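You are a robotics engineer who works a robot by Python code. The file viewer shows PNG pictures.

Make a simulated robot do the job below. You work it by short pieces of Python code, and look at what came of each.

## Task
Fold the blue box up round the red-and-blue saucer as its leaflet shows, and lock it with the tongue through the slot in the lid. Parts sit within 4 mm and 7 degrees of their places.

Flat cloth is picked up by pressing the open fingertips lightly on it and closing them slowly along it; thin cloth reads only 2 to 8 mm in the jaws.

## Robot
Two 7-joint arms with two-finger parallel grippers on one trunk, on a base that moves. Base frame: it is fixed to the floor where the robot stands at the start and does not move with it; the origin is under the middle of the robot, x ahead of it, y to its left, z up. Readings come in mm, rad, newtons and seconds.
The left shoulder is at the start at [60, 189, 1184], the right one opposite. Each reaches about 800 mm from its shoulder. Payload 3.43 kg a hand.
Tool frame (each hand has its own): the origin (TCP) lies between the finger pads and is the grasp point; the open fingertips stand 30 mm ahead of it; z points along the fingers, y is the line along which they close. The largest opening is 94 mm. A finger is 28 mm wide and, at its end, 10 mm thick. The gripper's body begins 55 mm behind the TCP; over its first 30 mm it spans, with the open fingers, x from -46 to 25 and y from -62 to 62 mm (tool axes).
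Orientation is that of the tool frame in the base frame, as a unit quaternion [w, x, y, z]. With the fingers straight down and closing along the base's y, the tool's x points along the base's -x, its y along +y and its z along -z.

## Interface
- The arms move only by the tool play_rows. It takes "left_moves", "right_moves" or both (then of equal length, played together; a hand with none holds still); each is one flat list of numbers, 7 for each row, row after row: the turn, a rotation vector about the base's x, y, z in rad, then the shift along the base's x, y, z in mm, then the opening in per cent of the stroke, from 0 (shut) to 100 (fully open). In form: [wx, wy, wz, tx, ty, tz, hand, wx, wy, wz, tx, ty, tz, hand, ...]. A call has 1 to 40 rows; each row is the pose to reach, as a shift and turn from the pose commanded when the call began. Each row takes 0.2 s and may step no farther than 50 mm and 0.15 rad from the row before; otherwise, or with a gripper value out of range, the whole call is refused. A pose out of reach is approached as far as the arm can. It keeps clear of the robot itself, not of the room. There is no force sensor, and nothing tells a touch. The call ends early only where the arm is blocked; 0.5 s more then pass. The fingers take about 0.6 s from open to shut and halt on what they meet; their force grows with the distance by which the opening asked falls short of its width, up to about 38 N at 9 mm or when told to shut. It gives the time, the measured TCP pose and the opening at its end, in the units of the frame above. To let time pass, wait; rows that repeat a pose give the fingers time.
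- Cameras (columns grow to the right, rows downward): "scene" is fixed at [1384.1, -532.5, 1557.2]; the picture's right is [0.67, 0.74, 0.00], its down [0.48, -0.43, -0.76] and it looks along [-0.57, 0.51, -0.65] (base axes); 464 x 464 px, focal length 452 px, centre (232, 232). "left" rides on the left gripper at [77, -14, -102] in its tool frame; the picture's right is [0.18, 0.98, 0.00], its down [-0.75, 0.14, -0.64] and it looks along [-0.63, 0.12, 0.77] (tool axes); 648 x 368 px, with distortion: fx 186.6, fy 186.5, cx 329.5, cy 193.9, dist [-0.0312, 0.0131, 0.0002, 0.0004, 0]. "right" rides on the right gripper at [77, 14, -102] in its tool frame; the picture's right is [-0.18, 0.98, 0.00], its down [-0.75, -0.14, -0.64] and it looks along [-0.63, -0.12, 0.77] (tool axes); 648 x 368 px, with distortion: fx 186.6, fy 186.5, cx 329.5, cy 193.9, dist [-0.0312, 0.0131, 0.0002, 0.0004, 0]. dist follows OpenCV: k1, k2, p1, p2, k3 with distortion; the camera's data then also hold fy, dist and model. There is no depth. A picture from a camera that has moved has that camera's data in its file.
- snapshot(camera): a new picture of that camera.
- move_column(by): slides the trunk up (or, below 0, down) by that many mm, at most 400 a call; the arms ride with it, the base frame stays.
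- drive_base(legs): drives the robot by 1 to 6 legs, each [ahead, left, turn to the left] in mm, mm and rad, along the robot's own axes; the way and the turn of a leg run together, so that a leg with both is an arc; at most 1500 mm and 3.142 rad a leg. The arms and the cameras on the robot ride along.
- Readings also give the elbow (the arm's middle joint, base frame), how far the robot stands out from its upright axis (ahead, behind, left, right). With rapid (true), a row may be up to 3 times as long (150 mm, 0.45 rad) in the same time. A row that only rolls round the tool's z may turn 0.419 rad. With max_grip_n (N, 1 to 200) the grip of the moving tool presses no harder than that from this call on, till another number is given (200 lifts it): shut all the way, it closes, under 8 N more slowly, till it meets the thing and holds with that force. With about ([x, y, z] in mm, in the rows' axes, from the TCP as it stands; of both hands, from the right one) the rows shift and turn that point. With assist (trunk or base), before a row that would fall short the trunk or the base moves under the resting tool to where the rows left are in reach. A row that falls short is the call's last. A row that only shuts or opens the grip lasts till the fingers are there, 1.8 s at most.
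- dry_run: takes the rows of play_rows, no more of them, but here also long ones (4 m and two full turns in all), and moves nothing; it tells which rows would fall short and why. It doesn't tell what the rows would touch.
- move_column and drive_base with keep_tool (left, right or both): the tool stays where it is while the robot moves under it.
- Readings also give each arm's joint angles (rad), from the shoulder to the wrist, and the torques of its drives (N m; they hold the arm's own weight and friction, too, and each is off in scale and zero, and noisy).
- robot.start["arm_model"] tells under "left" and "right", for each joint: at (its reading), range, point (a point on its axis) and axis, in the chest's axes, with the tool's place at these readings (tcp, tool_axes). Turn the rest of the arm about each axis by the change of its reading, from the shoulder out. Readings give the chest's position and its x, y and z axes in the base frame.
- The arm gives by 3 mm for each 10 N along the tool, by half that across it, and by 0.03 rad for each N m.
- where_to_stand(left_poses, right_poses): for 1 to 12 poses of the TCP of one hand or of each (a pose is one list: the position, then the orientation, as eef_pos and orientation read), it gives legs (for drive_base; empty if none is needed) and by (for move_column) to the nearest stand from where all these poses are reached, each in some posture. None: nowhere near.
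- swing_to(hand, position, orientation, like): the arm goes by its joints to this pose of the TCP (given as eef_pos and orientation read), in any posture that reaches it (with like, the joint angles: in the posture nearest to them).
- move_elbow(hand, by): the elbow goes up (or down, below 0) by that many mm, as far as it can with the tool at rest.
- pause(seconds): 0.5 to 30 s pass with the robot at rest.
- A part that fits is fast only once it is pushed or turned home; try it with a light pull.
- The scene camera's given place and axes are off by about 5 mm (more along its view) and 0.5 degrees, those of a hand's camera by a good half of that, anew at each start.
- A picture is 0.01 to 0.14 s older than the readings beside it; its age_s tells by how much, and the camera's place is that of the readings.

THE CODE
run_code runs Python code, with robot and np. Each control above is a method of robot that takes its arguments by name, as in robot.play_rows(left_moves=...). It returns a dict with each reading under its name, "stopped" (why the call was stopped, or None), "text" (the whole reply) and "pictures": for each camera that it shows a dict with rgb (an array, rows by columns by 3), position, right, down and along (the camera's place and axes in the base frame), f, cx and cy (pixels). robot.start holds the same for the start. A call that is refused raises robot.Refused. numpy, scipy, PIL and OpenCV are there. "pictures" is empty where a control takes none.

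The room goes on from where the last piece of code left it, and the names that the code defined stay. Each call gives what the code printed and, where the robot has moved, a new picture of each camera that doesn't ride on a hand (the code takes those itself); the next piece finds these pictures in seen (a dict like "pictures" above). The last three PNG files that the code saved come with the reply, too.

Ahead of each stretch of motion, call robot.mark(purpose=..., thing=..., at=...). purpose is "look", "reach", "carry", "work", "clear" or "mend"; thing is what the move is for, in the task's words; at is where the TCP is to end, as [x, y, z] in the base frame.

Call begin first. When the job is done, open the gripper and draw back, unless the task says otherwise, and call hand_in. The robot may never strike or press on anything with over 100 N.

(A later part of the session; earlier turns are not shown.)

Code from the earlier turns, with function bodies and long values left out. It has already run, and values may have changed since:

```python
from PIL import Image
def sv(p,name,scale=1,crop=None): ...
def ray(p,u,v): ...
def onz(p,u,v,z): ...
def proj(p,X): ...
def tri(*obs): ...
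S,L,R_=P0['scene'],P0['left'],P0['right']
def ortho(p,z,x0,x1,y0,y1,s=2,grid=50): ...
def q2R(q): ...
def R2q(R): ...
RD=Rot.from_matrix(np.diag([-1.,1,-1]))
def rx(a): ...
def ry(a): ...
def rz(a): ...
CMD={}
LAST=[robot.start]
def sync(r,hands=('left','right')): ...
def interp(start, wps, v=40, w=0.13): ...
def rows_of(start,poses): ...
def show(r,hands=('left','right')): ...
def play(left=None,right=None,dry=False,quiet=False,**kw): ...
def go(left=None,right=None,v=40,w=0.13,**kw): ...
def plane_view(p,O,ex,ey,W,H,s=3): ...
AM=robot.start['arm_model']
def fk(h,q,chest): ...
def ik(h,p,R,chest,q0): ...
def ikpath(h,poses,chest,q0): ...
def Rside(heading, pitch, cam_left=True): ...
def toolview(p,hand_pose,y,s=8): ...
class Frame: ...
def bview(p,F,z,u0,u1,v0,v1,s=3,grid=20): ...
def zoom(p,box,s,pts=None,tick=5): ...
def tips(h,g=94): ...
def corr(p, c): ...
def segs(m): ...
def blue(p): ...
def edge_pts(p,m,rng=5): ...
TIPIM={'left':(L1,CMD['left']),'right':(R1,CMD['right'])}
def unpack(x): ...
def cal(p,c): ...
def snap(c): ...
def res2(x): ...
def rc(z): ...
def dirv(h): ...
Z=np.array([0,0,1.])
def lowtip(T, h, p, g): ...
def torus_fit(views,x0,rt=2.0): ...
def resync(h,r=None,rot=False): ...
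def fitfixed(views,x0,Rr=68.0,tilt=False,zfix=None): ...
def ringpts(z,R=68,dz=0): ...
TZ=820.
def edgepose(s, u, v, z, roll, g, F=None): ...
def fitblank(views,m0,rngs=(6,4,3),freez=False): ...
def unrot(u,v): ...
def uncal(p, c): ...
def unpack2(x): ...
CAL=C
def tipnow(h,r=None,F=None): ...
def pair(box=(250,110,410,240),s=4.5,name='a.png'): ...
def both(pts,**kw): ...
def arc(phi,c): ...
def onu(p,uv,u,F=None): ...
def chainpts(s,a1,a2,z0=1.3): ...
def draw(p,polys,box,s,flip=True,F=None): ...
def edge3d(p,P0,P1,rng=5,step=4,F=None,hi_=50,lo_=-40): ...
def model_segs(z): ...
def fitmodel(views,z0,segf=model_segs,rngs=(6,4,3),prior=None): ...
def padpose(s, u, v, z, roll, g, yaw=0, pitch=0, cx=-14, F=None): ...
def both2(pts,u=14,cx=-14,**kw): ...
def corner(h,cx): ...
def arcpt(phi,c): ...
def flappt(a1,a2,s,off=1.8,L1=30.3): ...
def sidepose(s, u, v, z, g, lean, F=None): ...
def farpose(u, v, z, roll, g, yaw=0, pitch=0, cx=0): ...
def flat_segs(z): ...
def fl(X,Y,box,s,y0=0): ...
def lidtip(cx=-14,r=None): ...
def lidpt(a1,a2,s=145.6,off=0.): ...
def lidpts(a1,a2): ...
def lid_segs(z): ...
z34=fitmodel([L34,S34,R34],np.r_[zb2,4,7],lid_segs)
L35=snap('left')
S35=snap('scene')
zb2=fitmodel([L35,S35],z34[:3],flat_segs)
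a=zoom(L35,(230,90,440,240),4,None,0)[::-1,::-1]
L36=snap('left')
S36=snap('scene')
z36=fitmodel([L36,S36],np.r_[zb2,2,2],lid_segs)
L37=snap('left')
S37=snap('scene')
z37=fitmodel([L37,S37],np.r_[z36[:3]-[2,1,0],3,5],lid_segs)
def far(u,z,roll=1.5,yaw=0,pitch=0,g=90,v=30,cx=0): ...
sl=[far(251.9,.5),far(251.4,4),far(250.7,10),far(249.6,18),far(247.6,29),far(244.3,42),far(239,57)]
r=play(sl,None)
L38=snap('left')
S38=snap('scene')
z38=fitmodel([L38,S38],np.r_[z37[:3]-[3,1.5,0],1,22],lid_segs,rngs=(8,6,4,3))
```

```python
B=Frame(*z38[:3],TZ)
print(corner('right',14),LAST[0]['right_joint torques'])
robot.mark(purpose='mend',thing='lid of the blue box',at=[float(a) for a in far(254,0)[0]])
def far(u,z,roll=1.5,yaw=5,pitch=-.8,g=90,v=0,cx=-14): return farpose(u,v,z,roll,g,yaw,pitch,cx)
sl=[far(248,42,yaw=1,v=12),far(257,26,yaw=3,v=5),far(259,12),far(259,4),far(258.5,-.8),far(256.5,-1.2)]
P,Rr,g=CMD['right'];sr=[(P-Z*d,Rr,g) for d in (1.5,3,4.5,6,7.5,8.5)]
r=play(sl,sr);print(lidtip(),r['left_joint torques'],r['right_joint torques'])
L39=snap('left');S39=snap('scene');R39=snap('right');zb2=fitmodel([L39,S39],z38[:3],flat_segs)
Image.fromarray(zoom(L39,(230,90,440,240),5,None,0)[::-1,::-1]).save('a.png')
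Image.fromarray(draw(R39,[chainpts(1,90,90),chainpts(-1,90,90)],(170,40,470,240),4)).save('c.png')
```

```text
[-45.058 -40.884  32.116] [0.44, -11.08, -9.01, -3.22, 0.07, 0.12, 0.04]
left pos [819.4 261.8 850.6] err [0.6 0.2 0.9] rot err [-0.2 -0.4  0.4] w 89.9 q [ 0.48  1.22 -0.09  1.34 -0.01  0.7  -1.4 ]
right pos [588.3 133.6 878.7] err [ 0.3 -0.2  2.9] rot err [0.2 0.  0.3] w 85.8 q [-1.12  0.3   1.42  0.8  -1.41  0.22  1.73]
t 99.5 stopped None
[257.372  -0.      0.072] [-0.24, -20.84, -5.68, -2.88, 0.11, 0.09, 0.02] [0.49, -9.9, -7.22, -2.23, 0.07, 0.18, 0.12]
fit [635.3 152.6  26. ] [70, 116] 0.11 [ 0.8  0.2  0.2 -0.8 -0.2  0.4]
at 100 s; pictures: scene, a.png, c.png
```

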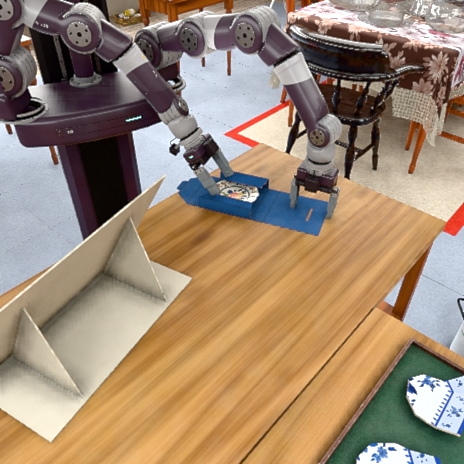

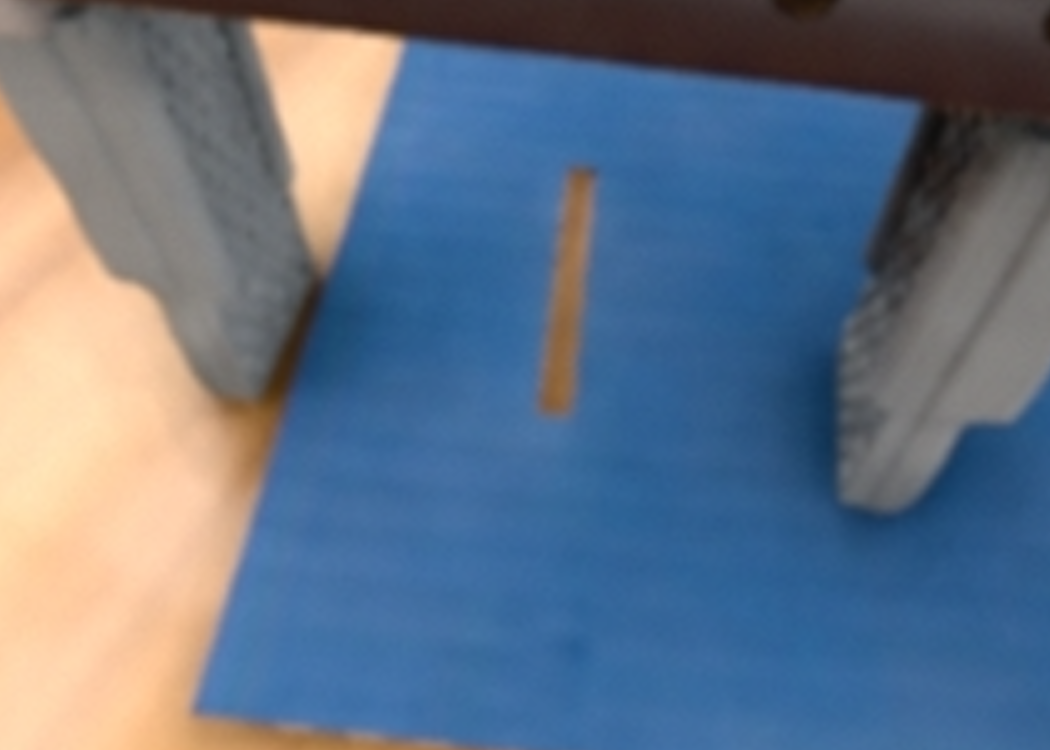

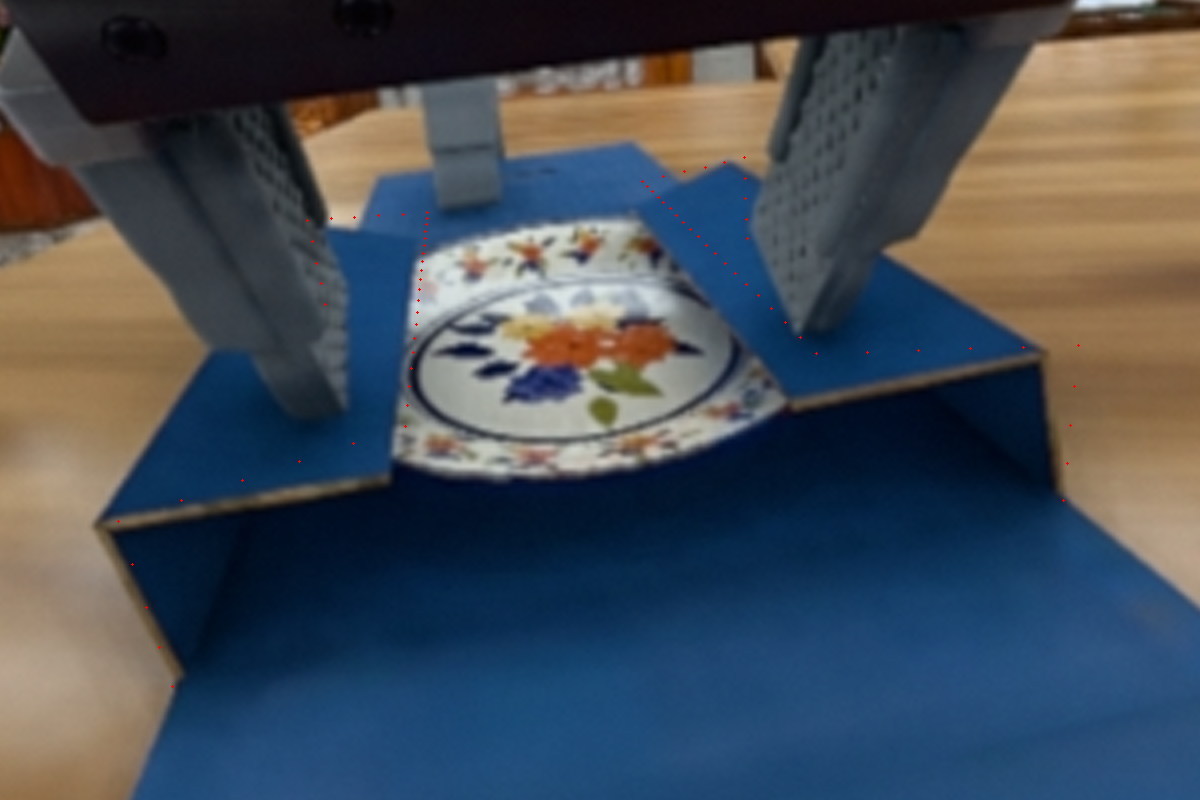

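```python
robot.mark(purpose='work',thing='lid of the blue box',at=[float(a_) for a_ in far(*lidpt(12,70),-8)[0]])
r=play([far(254.5,-1.3),far(252.5,-1.3),far(250.8,-1.2),far(250,0),far(249.9,3),far(249.7,7),far(249.4,11),far(249,14.5)],None);print(lidtip(),r['left_joint torques'],r['right_joint torques'])
L40=snap('left');S40=snap('scene')
z40=fitmodel([L40,S40],np.r_[zb2,2,3],lid_segs);print(lidpt(*z40[3:5]))
Image.fromarray(zoom(L40,(230,90,440,240),5,None,0)[::-1,::-1]).save('a.png')
```

```text
left pos [811.1 256.4 865.5] err [-0.9 -1.9  0.1] rot err [-0.2 -0.2  0.2] w 89.9 q [ 0.47  1.16 -0.08  1.4  -0.01  0.69 -1.4 ]
t 101.6 stopped None
[247.385  -1.288  14.764] [0.76, -21.71, -7.1, -3.82, 0.01, 0.29, 0.01] [0.71, -9.52, -8.22, -3.46, -0.15, 0.09, 0.09]
fit [634.9 152.1  25.7  -0.6   1. ] [73, 119] 0.11 [ 0.4 -0.   1.3 -0.4  0.   0.2]
(np.float64(253.095028911259), np.float64(1.8594203415526867))
at 102 s; pictures: scene, a.png
```

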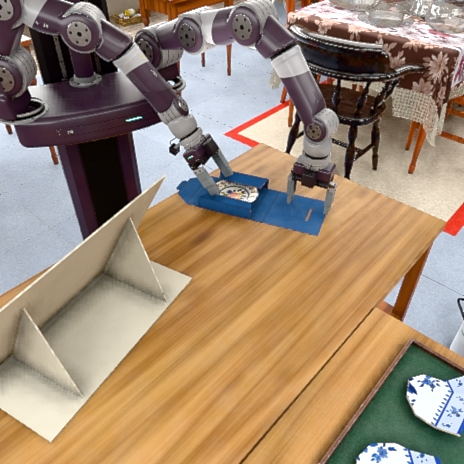

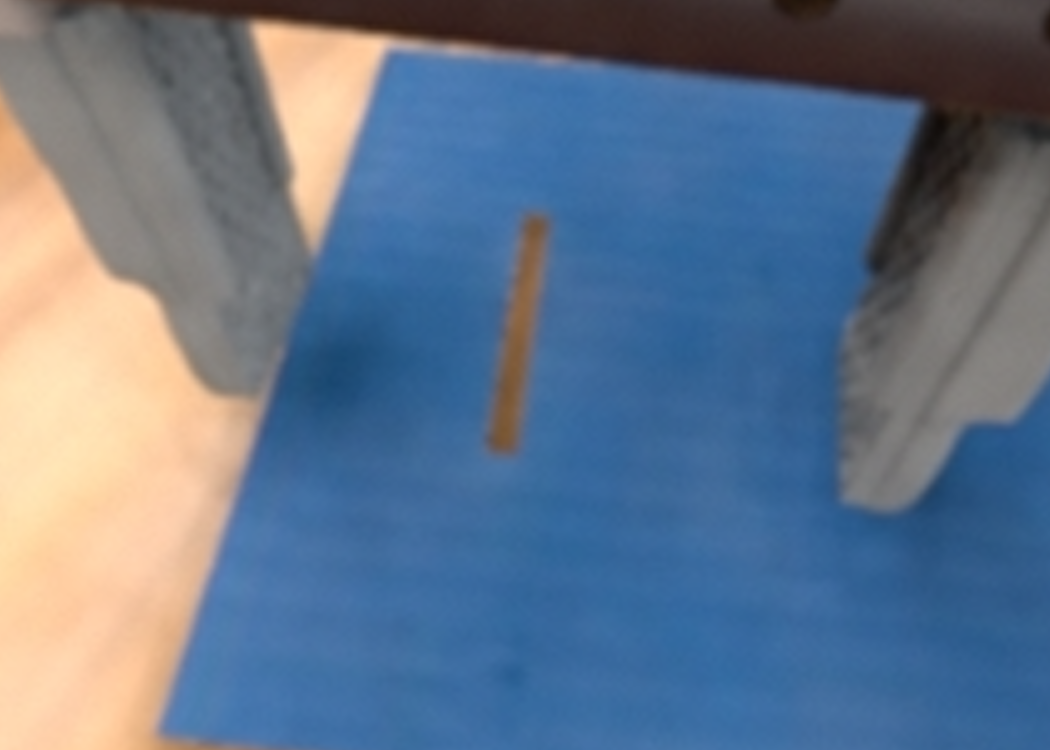

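```python
B=Frame(635.0,152.2,25.8,TZ)
def far(u,z,roll=1.5,yaw=-3,pitch=.8,g=90,v=48,cx=14): return farpose(u,v,z,roll,g,yaw,pitch,cx)
app=[far(255,14,yaw=2,v=36),far(258.5,10,yaw=-1,v=44),far(258.5,4),far(257.8,-.8),far(255.5,-1.3),far(253.5,-1.3),far(252,-1.2)]
r=play(app+[far(250,20,pitch=-15),far(230,75,-4,pitch=-15),far(185,130,-8,pitch=-15)],None,dry=True)
robot.mark(purpose='mend',thing='lid of the blue box',at=[float(a) for a in far(254,0)[0]])
r=play(app,None);print(lidtip(14),r['left_joint torques'],r['right_joint torques'])
L41=snap('left');a=zoom(L41,(330,120,440,220),8,None,0)[::-1,::-1]
robot.mark(purpose='work',thing='lid of the blue box',at=[float(a_) for a_ in far(*lidpt(12,70),-8)[0]])
r=play([far(251.8,.5),far(251.8,3.5),far(251.6,8),far(251.3,12)],None);print(lidtip(14),r['left_joint torques'],r['right_joint torques'])
L42=snap('left');S42=snap('scene')
z42=fitmodel([L42,S42],np.r_[635,152.2,25.8,2,2],lid_segs);print(lidpt(*z42[3:5]))
Image.fromarray(np.hstack([a,zoom(L42,(330,120,440,220),8,None,0)[::-1,::-1]])).save('a.png')
```

```text
every row is in reach
left pos [810.2 271.1 850.7] err [ 2.3 -0.3  1. ] rot err [ 0.1 -0.5  0. ] w 90.5 q [ 0.51  1.18 -0.07  1.39  0.03  0.65 -1.34]
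t 103.2 stopped None
[254.433  46.663   0.152] [-0.49, -19.2, -4.22, -0.72, 0.17, 2.08, 0.13] [0.7, -10.42, -8.77, -3.28, 0.0, 0.06, 0.05]
left pos [808.5 269.2 864. ] err [ 1.2 -1.9  1.1] rot err [-0.2 -0.1  0.1] w 90.1 q [ 0.51  1.15 -0.07  1.41  0.03  0.68 -1.34]
t 104.4 stopped None
[251.576  45.722  13.041] [0.59, -21.73, -7.28, -4.03, 0.09, 0.31, 0.02] [0.93, -9.78, -8.6, -3.39, 0.04, 0.14, 0.1]
fit [634.5 151.7  26.   -0.8   1.4] [68, 134] 0.11 [ 0.7  0.3  0.2 -0.7 -0.3  0.1]
(np.float64(253.08866209034517), np.float64(2.3832817752999946))
at 104 s; pictures: scene, a.png
```

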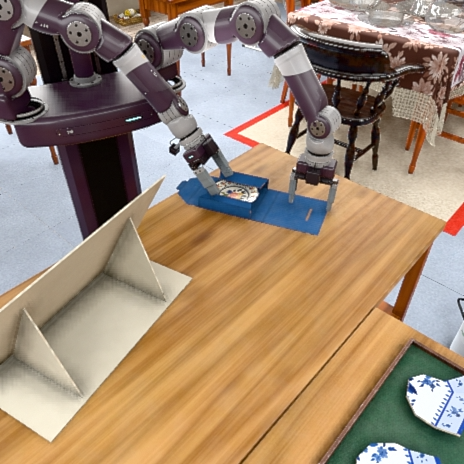

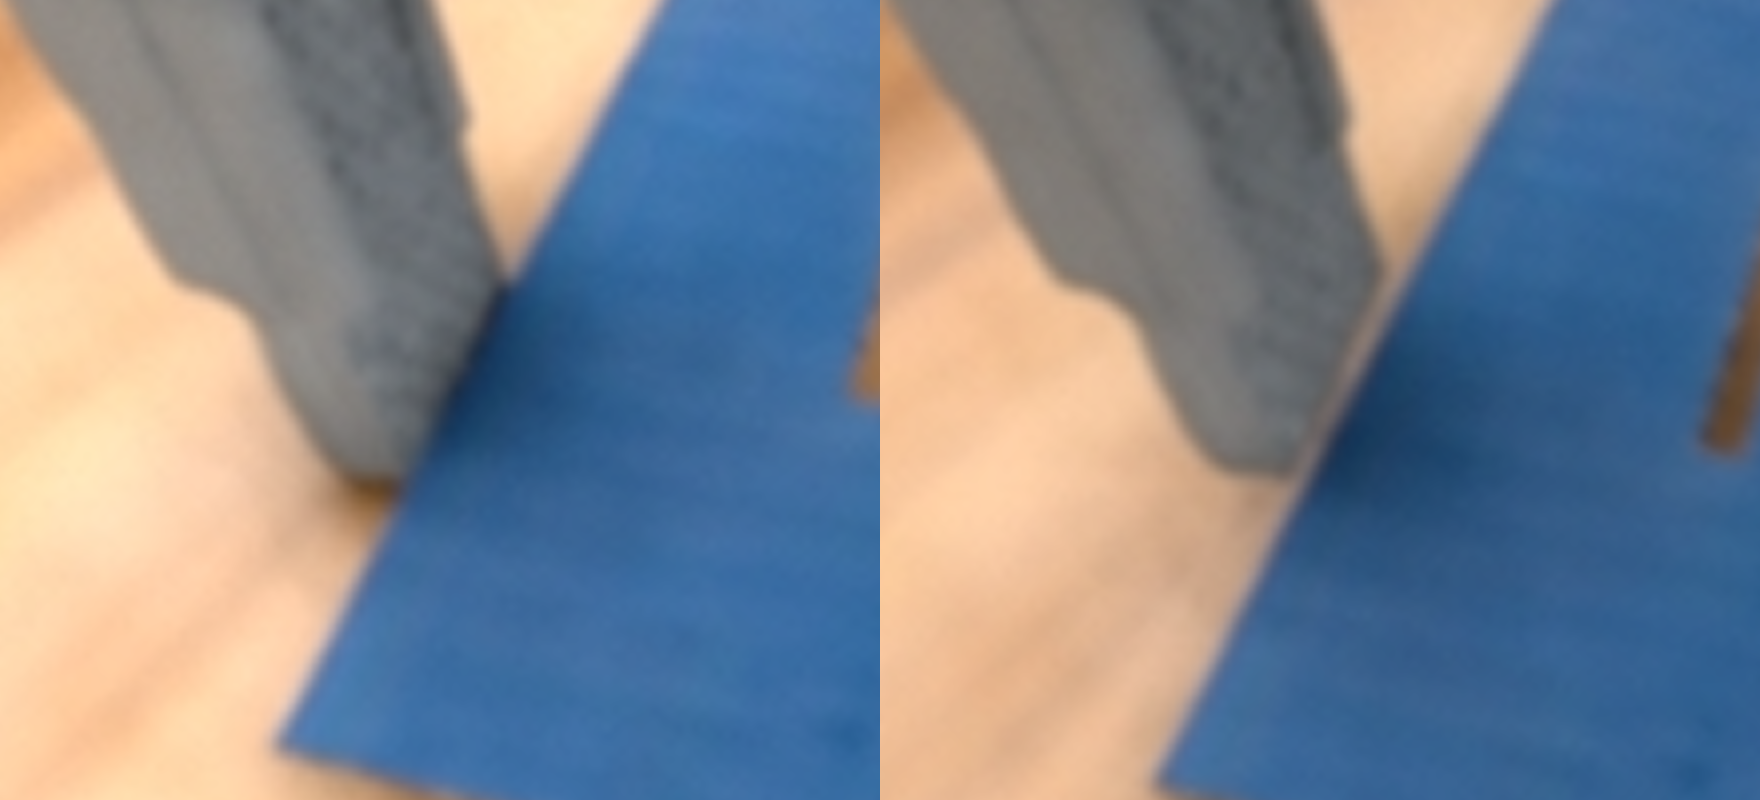

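```python
B=Frame(634.7,152.0,25.9,TZ)
def back(u,z,roll=-.4,yaw=-2.2,pitch=5,g=70,v=-10,fing=-1):
    # near (robot-side) tip corner on the pad side of the right (-1) or left (+1) finger of the left hand
    R=B.R*rz(yaw)*rx(-roll)*ry(-pitch)*RD
    return (B.w(u,v,z)-R.apply([14,fing*g/2,29.5]),R,g)
P,Rr,g=CMD['left']
sl=interp(CMD['left'],[(P+Z*10,rz(12)*Rr,86,30,.25),back(262,16)+(30,.14),back(259,4)+(12,),back(258,-.8)+(12,)])
r=play(sl+[back(250,12,8),back(232,74,8,1)],None,dry=True)
if 'every row' in r['text']:
    P,Rr,g=CMD['right'];sr=[(P+Z*d,Rr,g) for d in (2,4,6,7.5)]
    robot.mark(purpose='mend',thing='lid of the blue box',at=[float(a) for a in back(253,0)[0]])
    r=play(sl,sr)
    def backtip(fing=-1):
        r=LAST[0];R=q2R(r['left_orientation']);return B.l(np.array(r['left_eef_pos'])+R.apply([14,fing*r['left_gripper_width']/2,29.5]))
    print(backtip(),backtip(1),r['left_joint torques'],r['right_joint torques'])
    L43=snap('left');S43=snap('scene');zb2=fitmodel([L43,S43],[634.7,152,25.9],flat_segs)
    Image.fromarray(zoom(L43,(220,90,440,240),5,None,0)[::-1,::-1]).save('a.png')
```

```text
every row is in reach
Traceback (most recent call last):
  File "code66", line 13, in <module>
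    r=play(sl,sr)
  File "code5", line 48, in play
    r=robot.play_rows(**{h+'_moves':rows_of(CMD[h],seq[h][i:i+40]) for h in seq},**kw)
Refused: row 1 steps farther than a row can; nothing moved
at 104 s; pictures: scene
```

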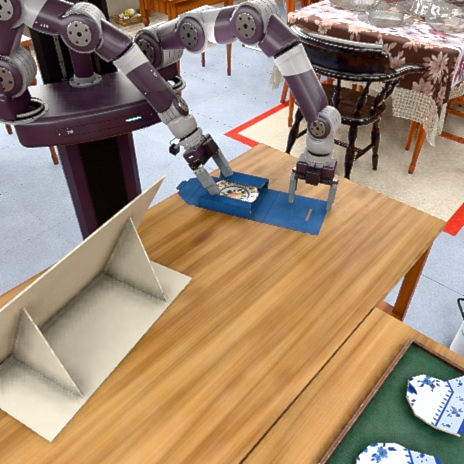

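```python
P,Rr,g=CMD['left']
sl=interp(CMD['left'],[(P+Z*9,rz(8)*Rr,86,30,.145),back(262,16)+(30,.145),back(259,4)+(12,),back(258,-.8)+(12,)])
P,Rr,g=CMD['right'];sr=[(P+Z*d,Rr,g) for d in (2,4,6,7.5)]
robot.mark(purpose='mend',thing='lid of the blue box',at=[float(a) for a in back(253,0)[0]])
r=play(sl,sr)
def backtip(fing=-1):
    r=LAST[0];R=q2R(r['left_orientation']);return B.l(np.array(r['left_eef_pos'])+R.apply([14,fing*r['left_gripper_width']/2,29.5]))
print(backtip(),backtip(1),r['left_joint torques'],r['right_joint torques'])
L43=snap('left');S43=snap('scene');zb2=fitmodel([L43,S43],[634.7,152,25.9],flat_segs)
Image.fromarray(zoom(L43,(220,90,440,240),5,None,0)[::-1,::-1]).save('a.png')
```

```text
left pos [867.6 290.3 851.7] err [ 0.  -1.8  1.6] rot err [-0.  -0.1 -0. ] w 70.0 q [ 0.51  1.31 -0.1   1.11 -0.04  0.73  0.2 ]
right pos [587.9 133.8 883.8] err [-0.1  0.   0.5] rot err [-0.1  0.1  0.1] w 85.7 q [-1.12  0.29  1.4   0.84 -1.39  0.22  1.71]
t 107.4 stopped None
[257.264 -11.681   0.867] [259.961  58.266   1.276] [1.14, -22.37, -6.34, -2.97, -0.03, 0.57, 0.0] [0.47, -10.56, -8.79, -3.49, -0.04, 0.06, 0.1]
fit [634.9 152.1  25.9] [67, 112] 0.16 [ 0.8  0.4 -0.5 -0.8 -0.4  0.1]
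at 107 s; pictures: scene, a.png
```

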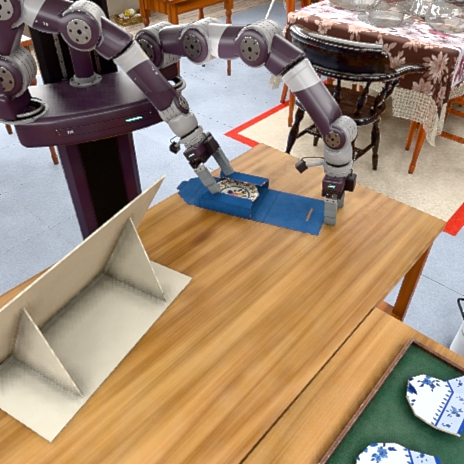

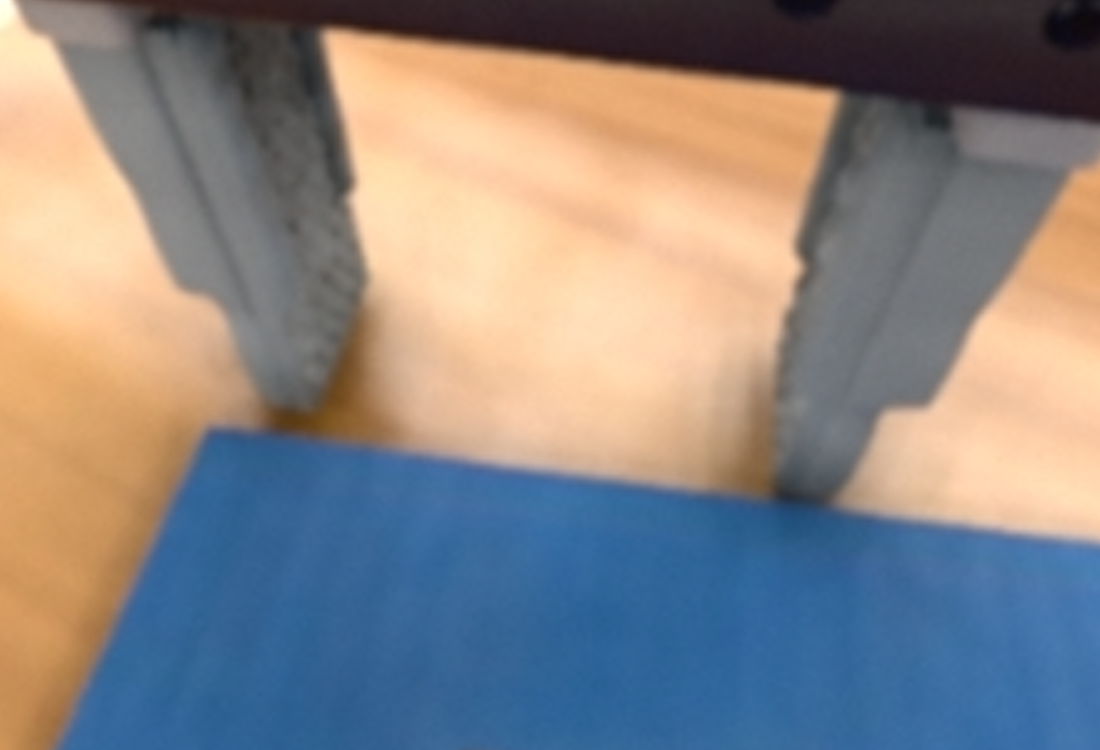

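```python
r=LAST[0];P=np.array(r['left_eef_pos']);Rr=q2R(r['left_orientation'])
pts=[P+Rr.apply([x_,y_,z_]) for y_ in (-36,36,-45,45) for x_,z_ in ((14,29.5),(-14,29.5))]
edge=[B.w(253.1,v_,1.3) for v_ in np.arange(-40,76,5.)]
Image.fromarray(zoom(L43,(255,120,415,210),8,np.vstack([proj(L43,pts),proj(L43,edge)]),0)[::-1,::-1]).save('a.png')
Image.fromarray(bview(L43,B,1.3,230,290,-40,90,8,5)).save('b.png')
print(B.l(L43['position']))
```

```text
[180.19   11.985 123.844]
at 107 s; pictures: a.png, b.png
```

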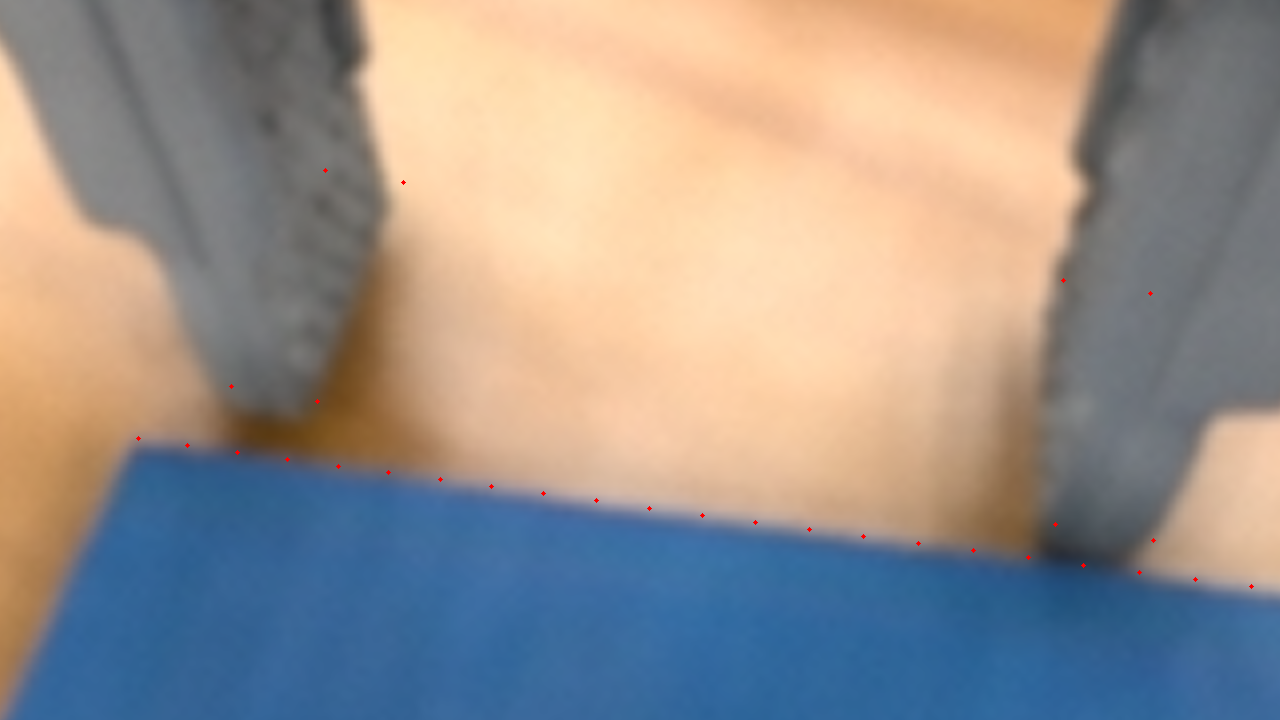

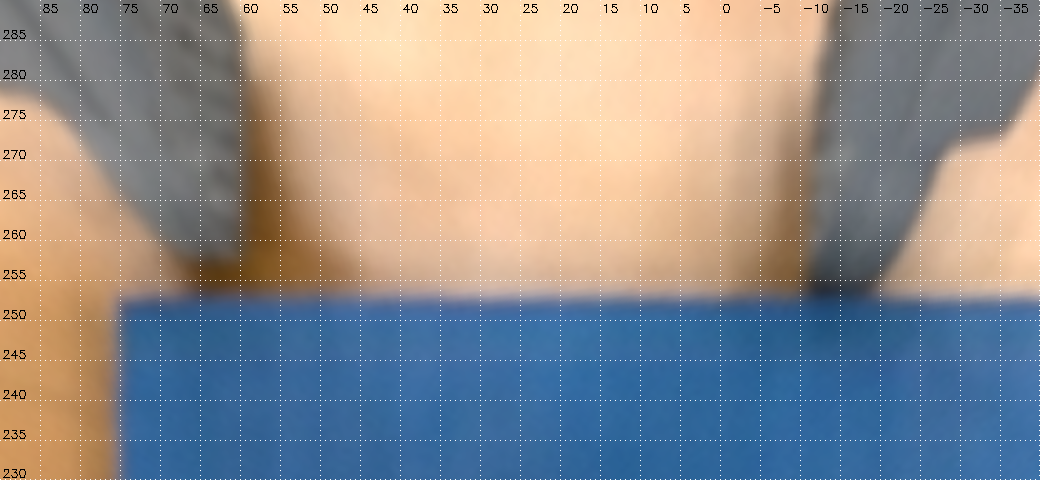

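```python
rs=robot.snapshot(camera='left');print(rs['text'][:900])
p=cal(rs['pictures']['left'],'left');print(p['position'],L43['position'],LAST[0]['left_eef_pos'],LAST[0]['left_orientation'])
if 'left_eef_pos' in rs:
    P=np.array(rs['left_eef_pos']);Rr=q2R(rs['left_orientation'])
    print(Rr.inv().apply(rs['pictures']['left']['position']-P))
    pts=[P+Rr.apply([x_,y_,z_]) for y_ in (-36,36,-45,45) for x_,z_ in ((14,29.5),(-14,29.5))]
    Image.fromarray(zoom(p,(255,120,415,210),8,np.vstack([proj(p,pts),proj(p,edge)]),0)[::-1,::-1]).save('a.png')
    print(B.l(pts[0]))
print(CAL)
```

```text
taken
[791.556 241.489 943.844] [791.556 241.489 943.844] [867.6, 290.3, 851.7] [0.043, -0.205, 0.978, 0.012]
{'scene': array([ 0.346,  1.404, -0.589,  0.001,  0.   ,  0.004]), 'left': array([ 0.395, -1.693, -0.913, -0.005, -0.   , -0.001]), 'right': array([ 1.301,  0.611,  1.038, -0.   , -0.002,  0.002])}
at 107 s; pictures: none, as the robot has not moved
```

```python
raw=rs['pictures']['left']
P=np.array(LAST[0]['left_eef_pos']);Rr=q2R(LAST[0]['left_orientation'])
print('cam in tool',Rr.inv().apply(raw['position']-P),Rr.inv().apply(np.stack([raw['right'],raw['down'],raw['along']])))
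P0_=np.array(robot.start['left_eef_pos']);R0_=q2R(robot.start['left_orientation'])
print('start',R0_.inv().apply(L['position']-P0_),R0_.inv().apply(np.stack([L['right'],L['down'],L['along']])))
p1,(P1,R1_,_)=TIPIM['left'];print('calib',R1_.inv().apply(p1['position']-P1),R1_.inv().apply(np.stack([p1['right'],p1['down'],p1['along']])))
```

```text
cam in tool [  78.763  -13.65  -100.187] [[ 0.182  0.983 -0.001]
 [-0.754  0.139 -0.642]
 [-0.631  0.118  0.767]]
start [  76.705  -14.2   -102.447] [[ 0.184  0.983 -0.   ]
 [-0.753  0.141 -0.643]
 [-0.632  0.118  0.766]]
calib [  77.035  -14.846 -102.346] [[ 0.184  0.983  0.001]
 [-0.752  0.142 -0.644]
 [-0.633  0.118  0.765]]
at 107 s; pictures: none, as the robot has not moved
```

```python
robot.mark(purpose='work',thing='lid of the blue box',at=[float(a_) for a_ in back(231,73,8,1)[0]])
sl=[back(256,-1.2),back(254.4,-1.2),back(253.3,-1),back(252.5,3.5,2),back(251.3,11,7.5),back(251.7,16,8,.5),back(250.2,26,8,1),back(246.3,40,8,1),back(239.8,57,8,1),back(231.4,73,8,1)]
r=play(sl,None);print(backtip(),backtip(1),r['left_joint torques'],r['right_joint torques'])
L44=snap('left');S44=snap('scene')
Image.fromarray(zoom(L44,(120,0,500,240),3,None,0)[::-1,::-1]).save('a.png')
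Image.fromarray(zoom(S44,(160,110,360,260),5.5,None,0)).save('b.png')
```

```text
left pos [839.  282.5 919. ] err [-0.8 -1.4  0.6] rot err [-0.  -0.1  0.3] w 70.0 q [ 0.56  1.03 -0.04  1.4   0.2   0.66  0.04]
t 109.9 stopped None
[230.28  -11.034  73.598] [228.755  58.257  63.781] [0.78, -21.96, -7.35, -4.29, 0.07, 0.16, 0.09] [0.38, -11.1, -9.28, -3.05, 0.06, 0.16, 0.03]
at 110 s; pictures: scene, a.png, b.png
```

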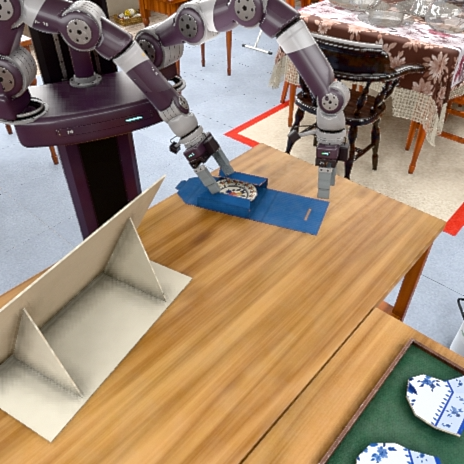

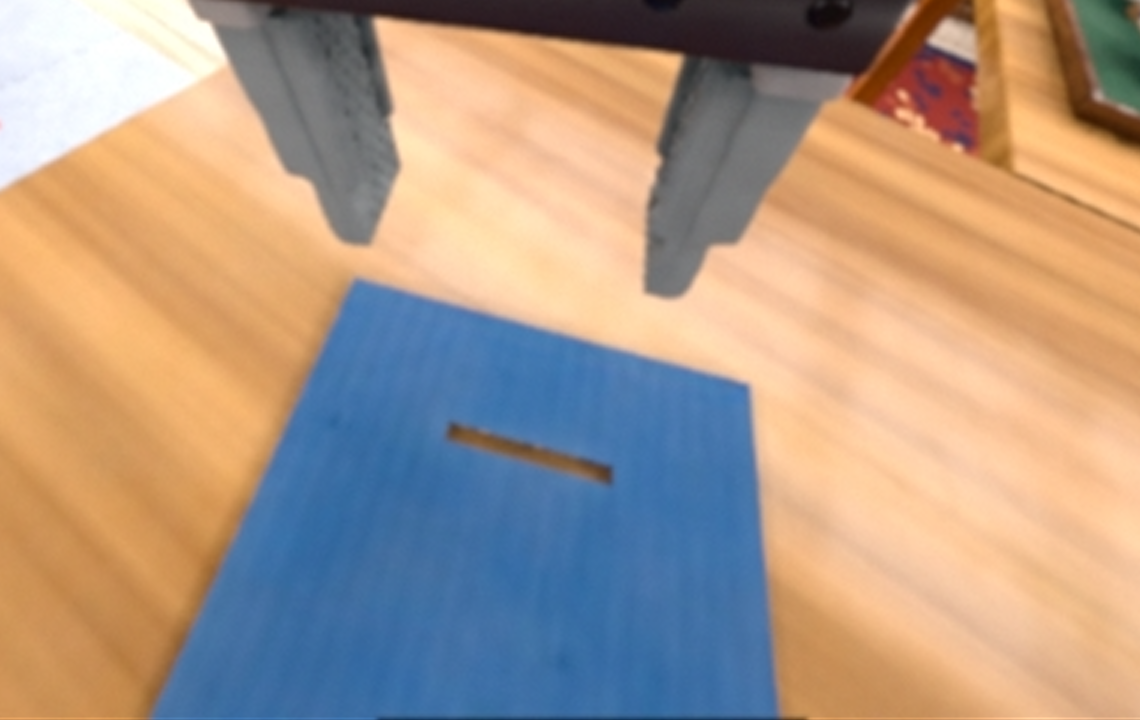

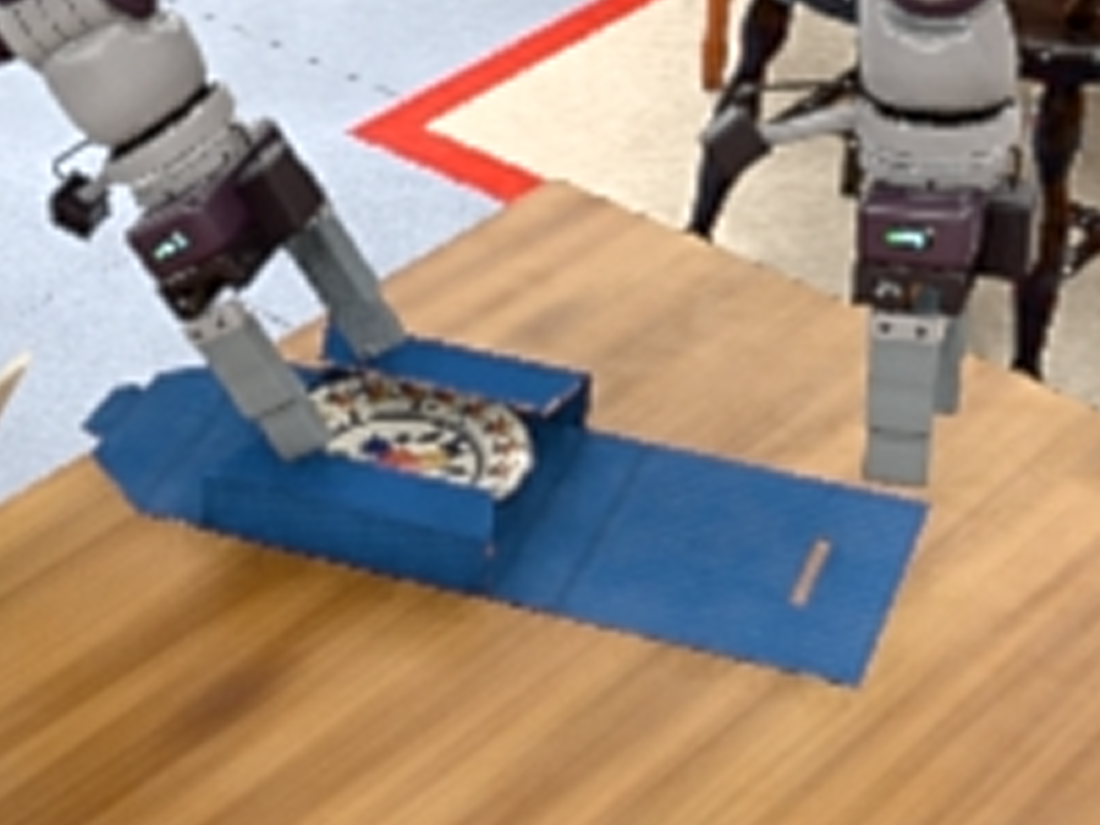

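```python
pl=snap('left'); ps=snap('scene'); pr=snap('right')
r=fitmodel([pl,ps],[634.8,152.1,25.9,0,0],lid_segs)
print(r)
from PIL import Image
Image.fromarray(ps['rgb']).resize((1392,1392),Image.LANCZOS).save('scene_big.png')
Image.fromarray(pl['rgb'][::-1,::-1]).resize((1296,736),Image.LANCZOS).save('left_big.png')
Image.fromarray(pr['rgb'][::-1,::-1]).resize((1296,736),Image.LANCZOS).save('right_big.png')
print(CMD)
```

```text
fit [631.3 150.9  25.9  -0.1   0.2] [85, 132] 0.11 [ 1.   0.2  0.  -1.  -0.2  0.2]
[631.312 150.904  25.941  -0.064   0.21 ]
{'left': (array([839.762, 283.935, 918.439]), Rotation.from_matrix(array([[-0.883, -0.448,  0.14 ],
                            [-0.462,  0.883, -0.084],
                            [-0.086, -0.139, -0.986]])), 70), 'right': (array([588. , 133.8, 883.3]), Rotation.from_matrix(array([[-0.735, -0.441,  0.515],
                            [-0.361,  0.897,  0.253],
                            [-0.574, -0.   , -0.819]])), 86)}
at 110 s; pictures: scene_big.png, left_big.png, right_big.png
```

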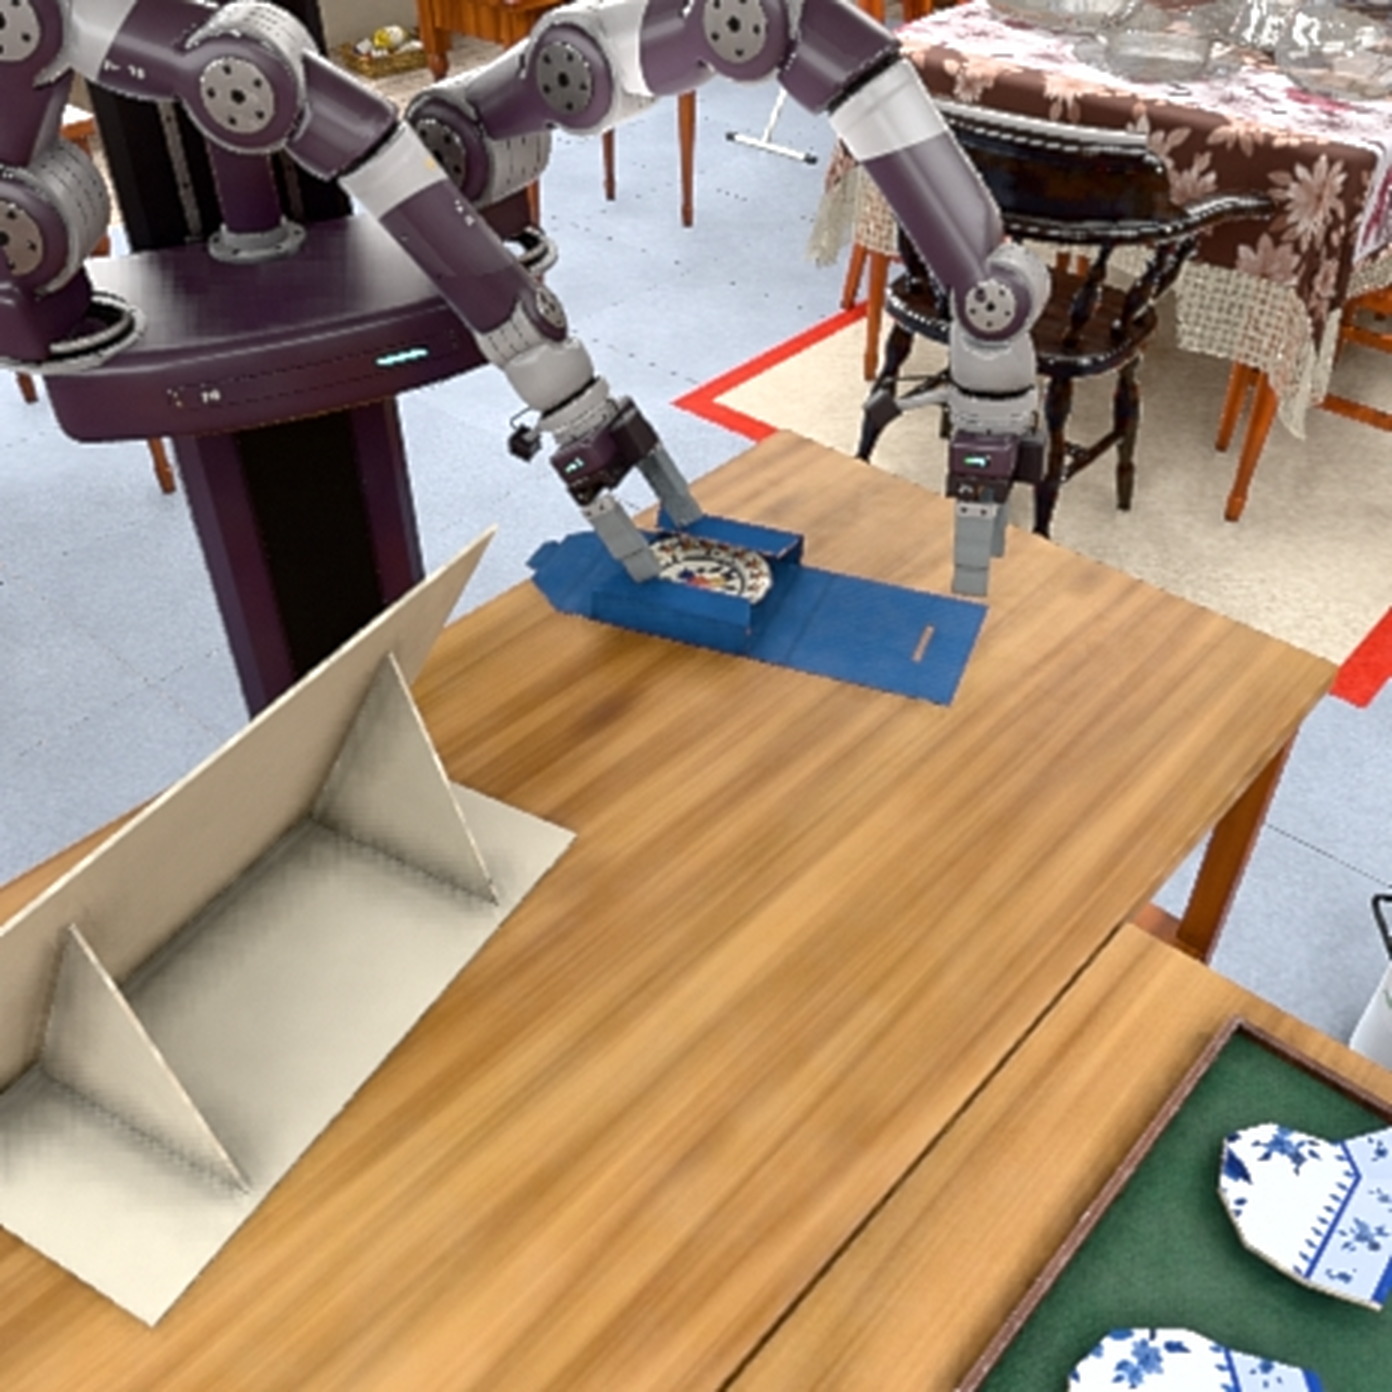

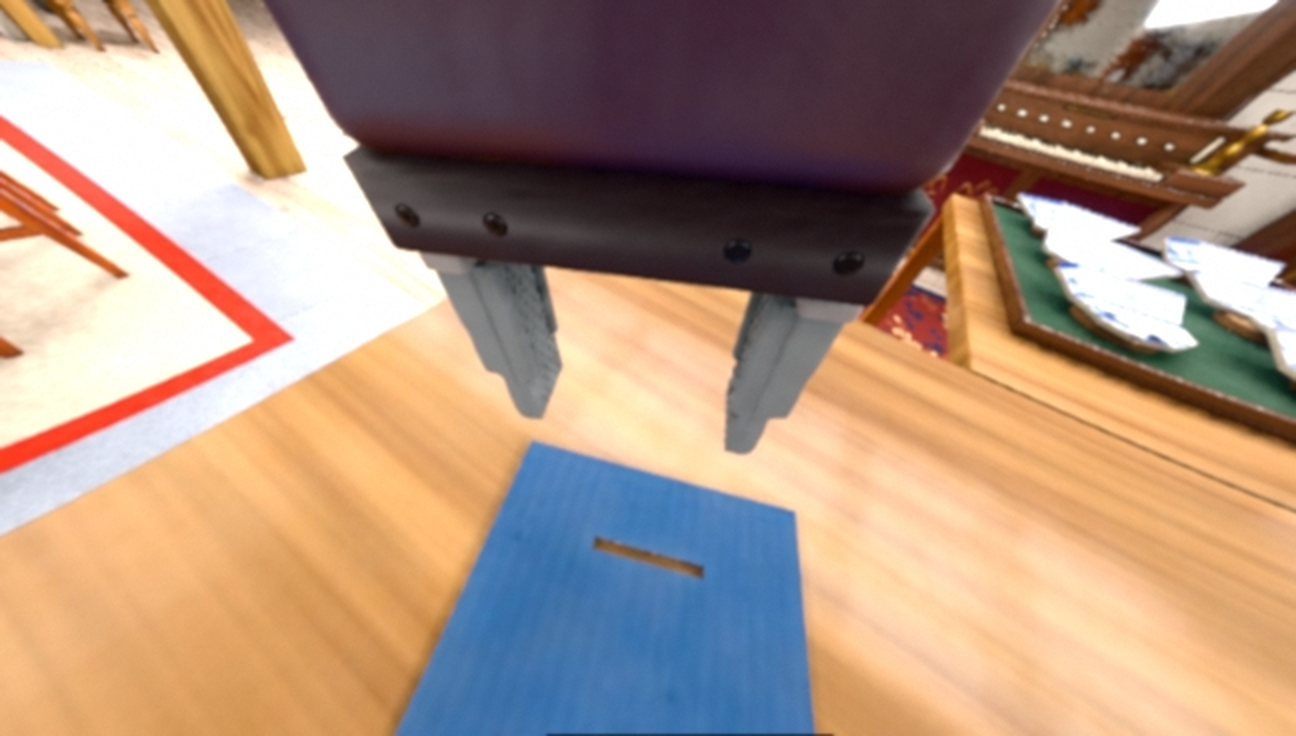

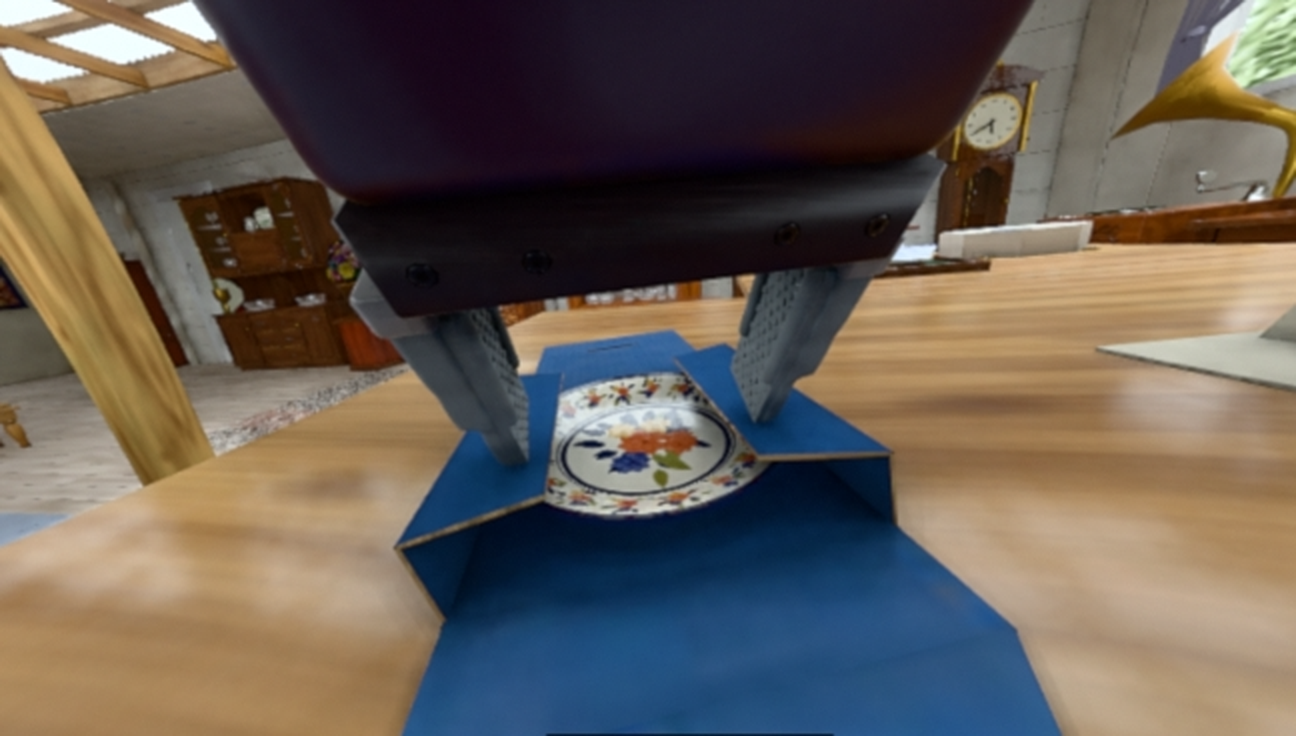

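```python
B=Frame(631.3,150.9,25.94,TZ)
im=bview(pl,B,1.3,190,265,-85,85,s=8,grid=10)
Image.fromarray(im).save('slot.png')
print(LAST[0]['text'])
print([ (j['range']) for j in robot.start['arm_model']['left']['joints']] if 'joints' in robot.start['arm_model']['left'] else robot.start['arm_model']['left'].keys())
```

```text
time: 109.9
left_eef_pos: [839.0, 282.5, 919.0]
left_orientation: [0.059, -0.237, 0.968, -0.058]
left_gripper_width: 70.0
left_joint angles: [0.559, 1.031, -0.045, 1.395, 0.199, 0.656, 0.038]
left_joint torques: [0.78, -21.96, -7.35, -4.29, 0.07, 0.16, 0.09]
left_elbow: [606.9, 236.3, 1294.0]
right_eef_pos: [588.1, 133.9, 883.7]
right_orientation: [0.292, -0.217, 0.929, 0.068]
right_gripper_width: 85.6
right_joint angles: [-1.122, 0.293, 1.396, 0.838, -1.389, 0.223, 1.712]
right_joint torques: [0.38, -11.1, -9.28, -3.05, 0.06, 0.16, 0.03]
right_elbow: [361.4, -57.2, 1250.6]
left joints allow a turn about the tool's z of: [2.967, -2.967]
trunk travel left (down, up): [-726.0, 264.0]
robot x, y, heading: [221.8, -12.6, -0.269]
stands out: [562.0, 261.0, 510.0, 275.0]
chest position: [222.9, -8.4, 1153.7]
chest axes: [[0.9637, -0.2671, -0.0012], [0.2671, 0.9637, -0.0016], [0.0016, 0.0013, 1.0]]
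dict_keys(['at', 'range', 'point', 'axis', 'slides', 'tcp', 'tool_axes'])
at 110 s; pictures: slot.png
```

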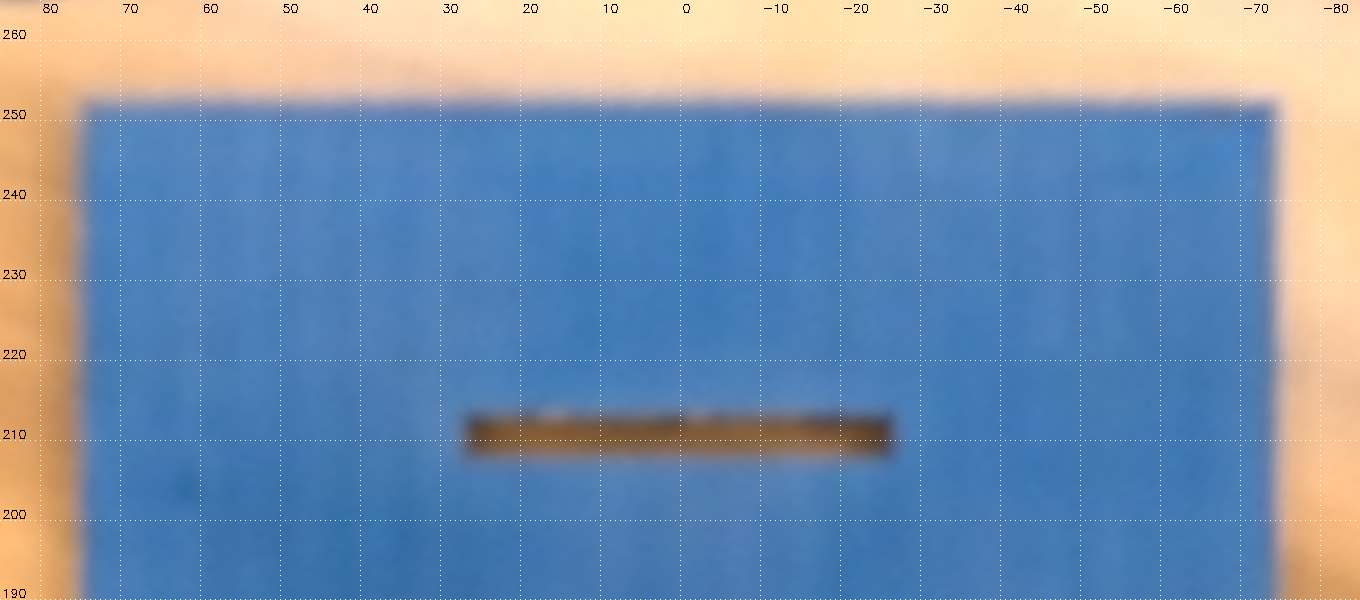

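```python
ch=(222.9,-8.4,1153.7,np.degrees(-0.269))
q0=np.array(LAST[0]['left_joint angles'])
print(np.array(AM['left']['range']).round(2))
print(fk('left',q0,ch)[0])
def slotpose(u,z,lean,g,v=50.85,roll=-.4,yaw=0,cx=-14):
    R=B.R*rz(yaw)*rx(-roll)*ry(lean)*RD
    return (B.w(u,v,z)-R.apply([cx,0,29.5]),R,g)
for dz in (0,60,120,180):
  for lean in (10,15,20,25,30):
    P=slotpose(212,0,lean,60)
    q,e=ik('left',P[0],P[1],(ch[0],ch[1],ch[2]+dz,ch[3]),q0)
    print(dz,lean,q.round(2),round(e,1))
```

```text
[[-2.25  2.25]
 [-0.31  2.71]
 [-0.45  1.66]
 [ 0.03  2.57]
 [-2.86  2.86]
 [-2.01  0.96]
 [-3.    3.  ]]
[837.459 283.399 920.962]
0 10 [ 0.55  1.24 -0.05  1.23  0.03  0.9   0.15] 0.0
0 15 [ 0.55  1.34 -0.21  1.29  0.04  0.94  0.14] 12.0
0 20 [ 0.56  1.34 -0.21  1.3   0.06  0.94  0.13] 28.7
0 25 [ 0.56  1.33 -0.21  1.31  0.07  0.94  0.12] 45.4
0 30 [ 0.57  1.33 -0.21  1.32  0.08  0.94  0.11] 62.2
60 10 [ 0.55  1.4  -0.05  1.12  0.03  0.85  0.15] 0.0
60 15 [ 0.55  1.51 -0.21  1.13  0.04  0.94  0.14] 8.0
60 20 [ 0.56  1.51 -0.21  1.15  0.06  0.94  0.13] 24.7
60 25 [ 0.56  1.5  -0.21  1.16  0.07  0.94  0.11] 41.4
60 30 [ 0.57  1.5  -0.21  1.18  0.08  0.94  0.11] 58.1
120 10 [ 0.55  1.6  -0.07  0.94  0.03  0.85  0.15] 0.0
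120 15 [ 0.55  1.7  -0.21  0.94  0.04  0.94  0.14] 9.0
120 20 [ 0.56  1.69 -0.21  0.96  0.06  0.94  0.13] 25.4
120 25 [ 0.56  1.68 -0.21  0.99  0.07  0.94  0.11] 41.9
120 30 [ 0.57  1.67 -0.21  1.01  0.08  0.94  0.11] 58.5
180 10 [ 0.55  1.92 -0.21  0.67  0.03  0.94  0.16] 0.4
180 15 [ 0.55  1.9  -0.21  0.71  0.04  0.94  0.14] 16.0
180 20 [ 0.56  1.88 -0.21  0.75  0.06  0.94  0.13] 31.9
180 25 [ 0.56  1.86 -0.21  0.78  0.07  0.94  0.12] 47.9
180 30 [ 0.57  1.85 -0.21  0.81  0.08  0.94  0.11] 64.1
at 110 s; pictures: none, as the robot has not moved
```

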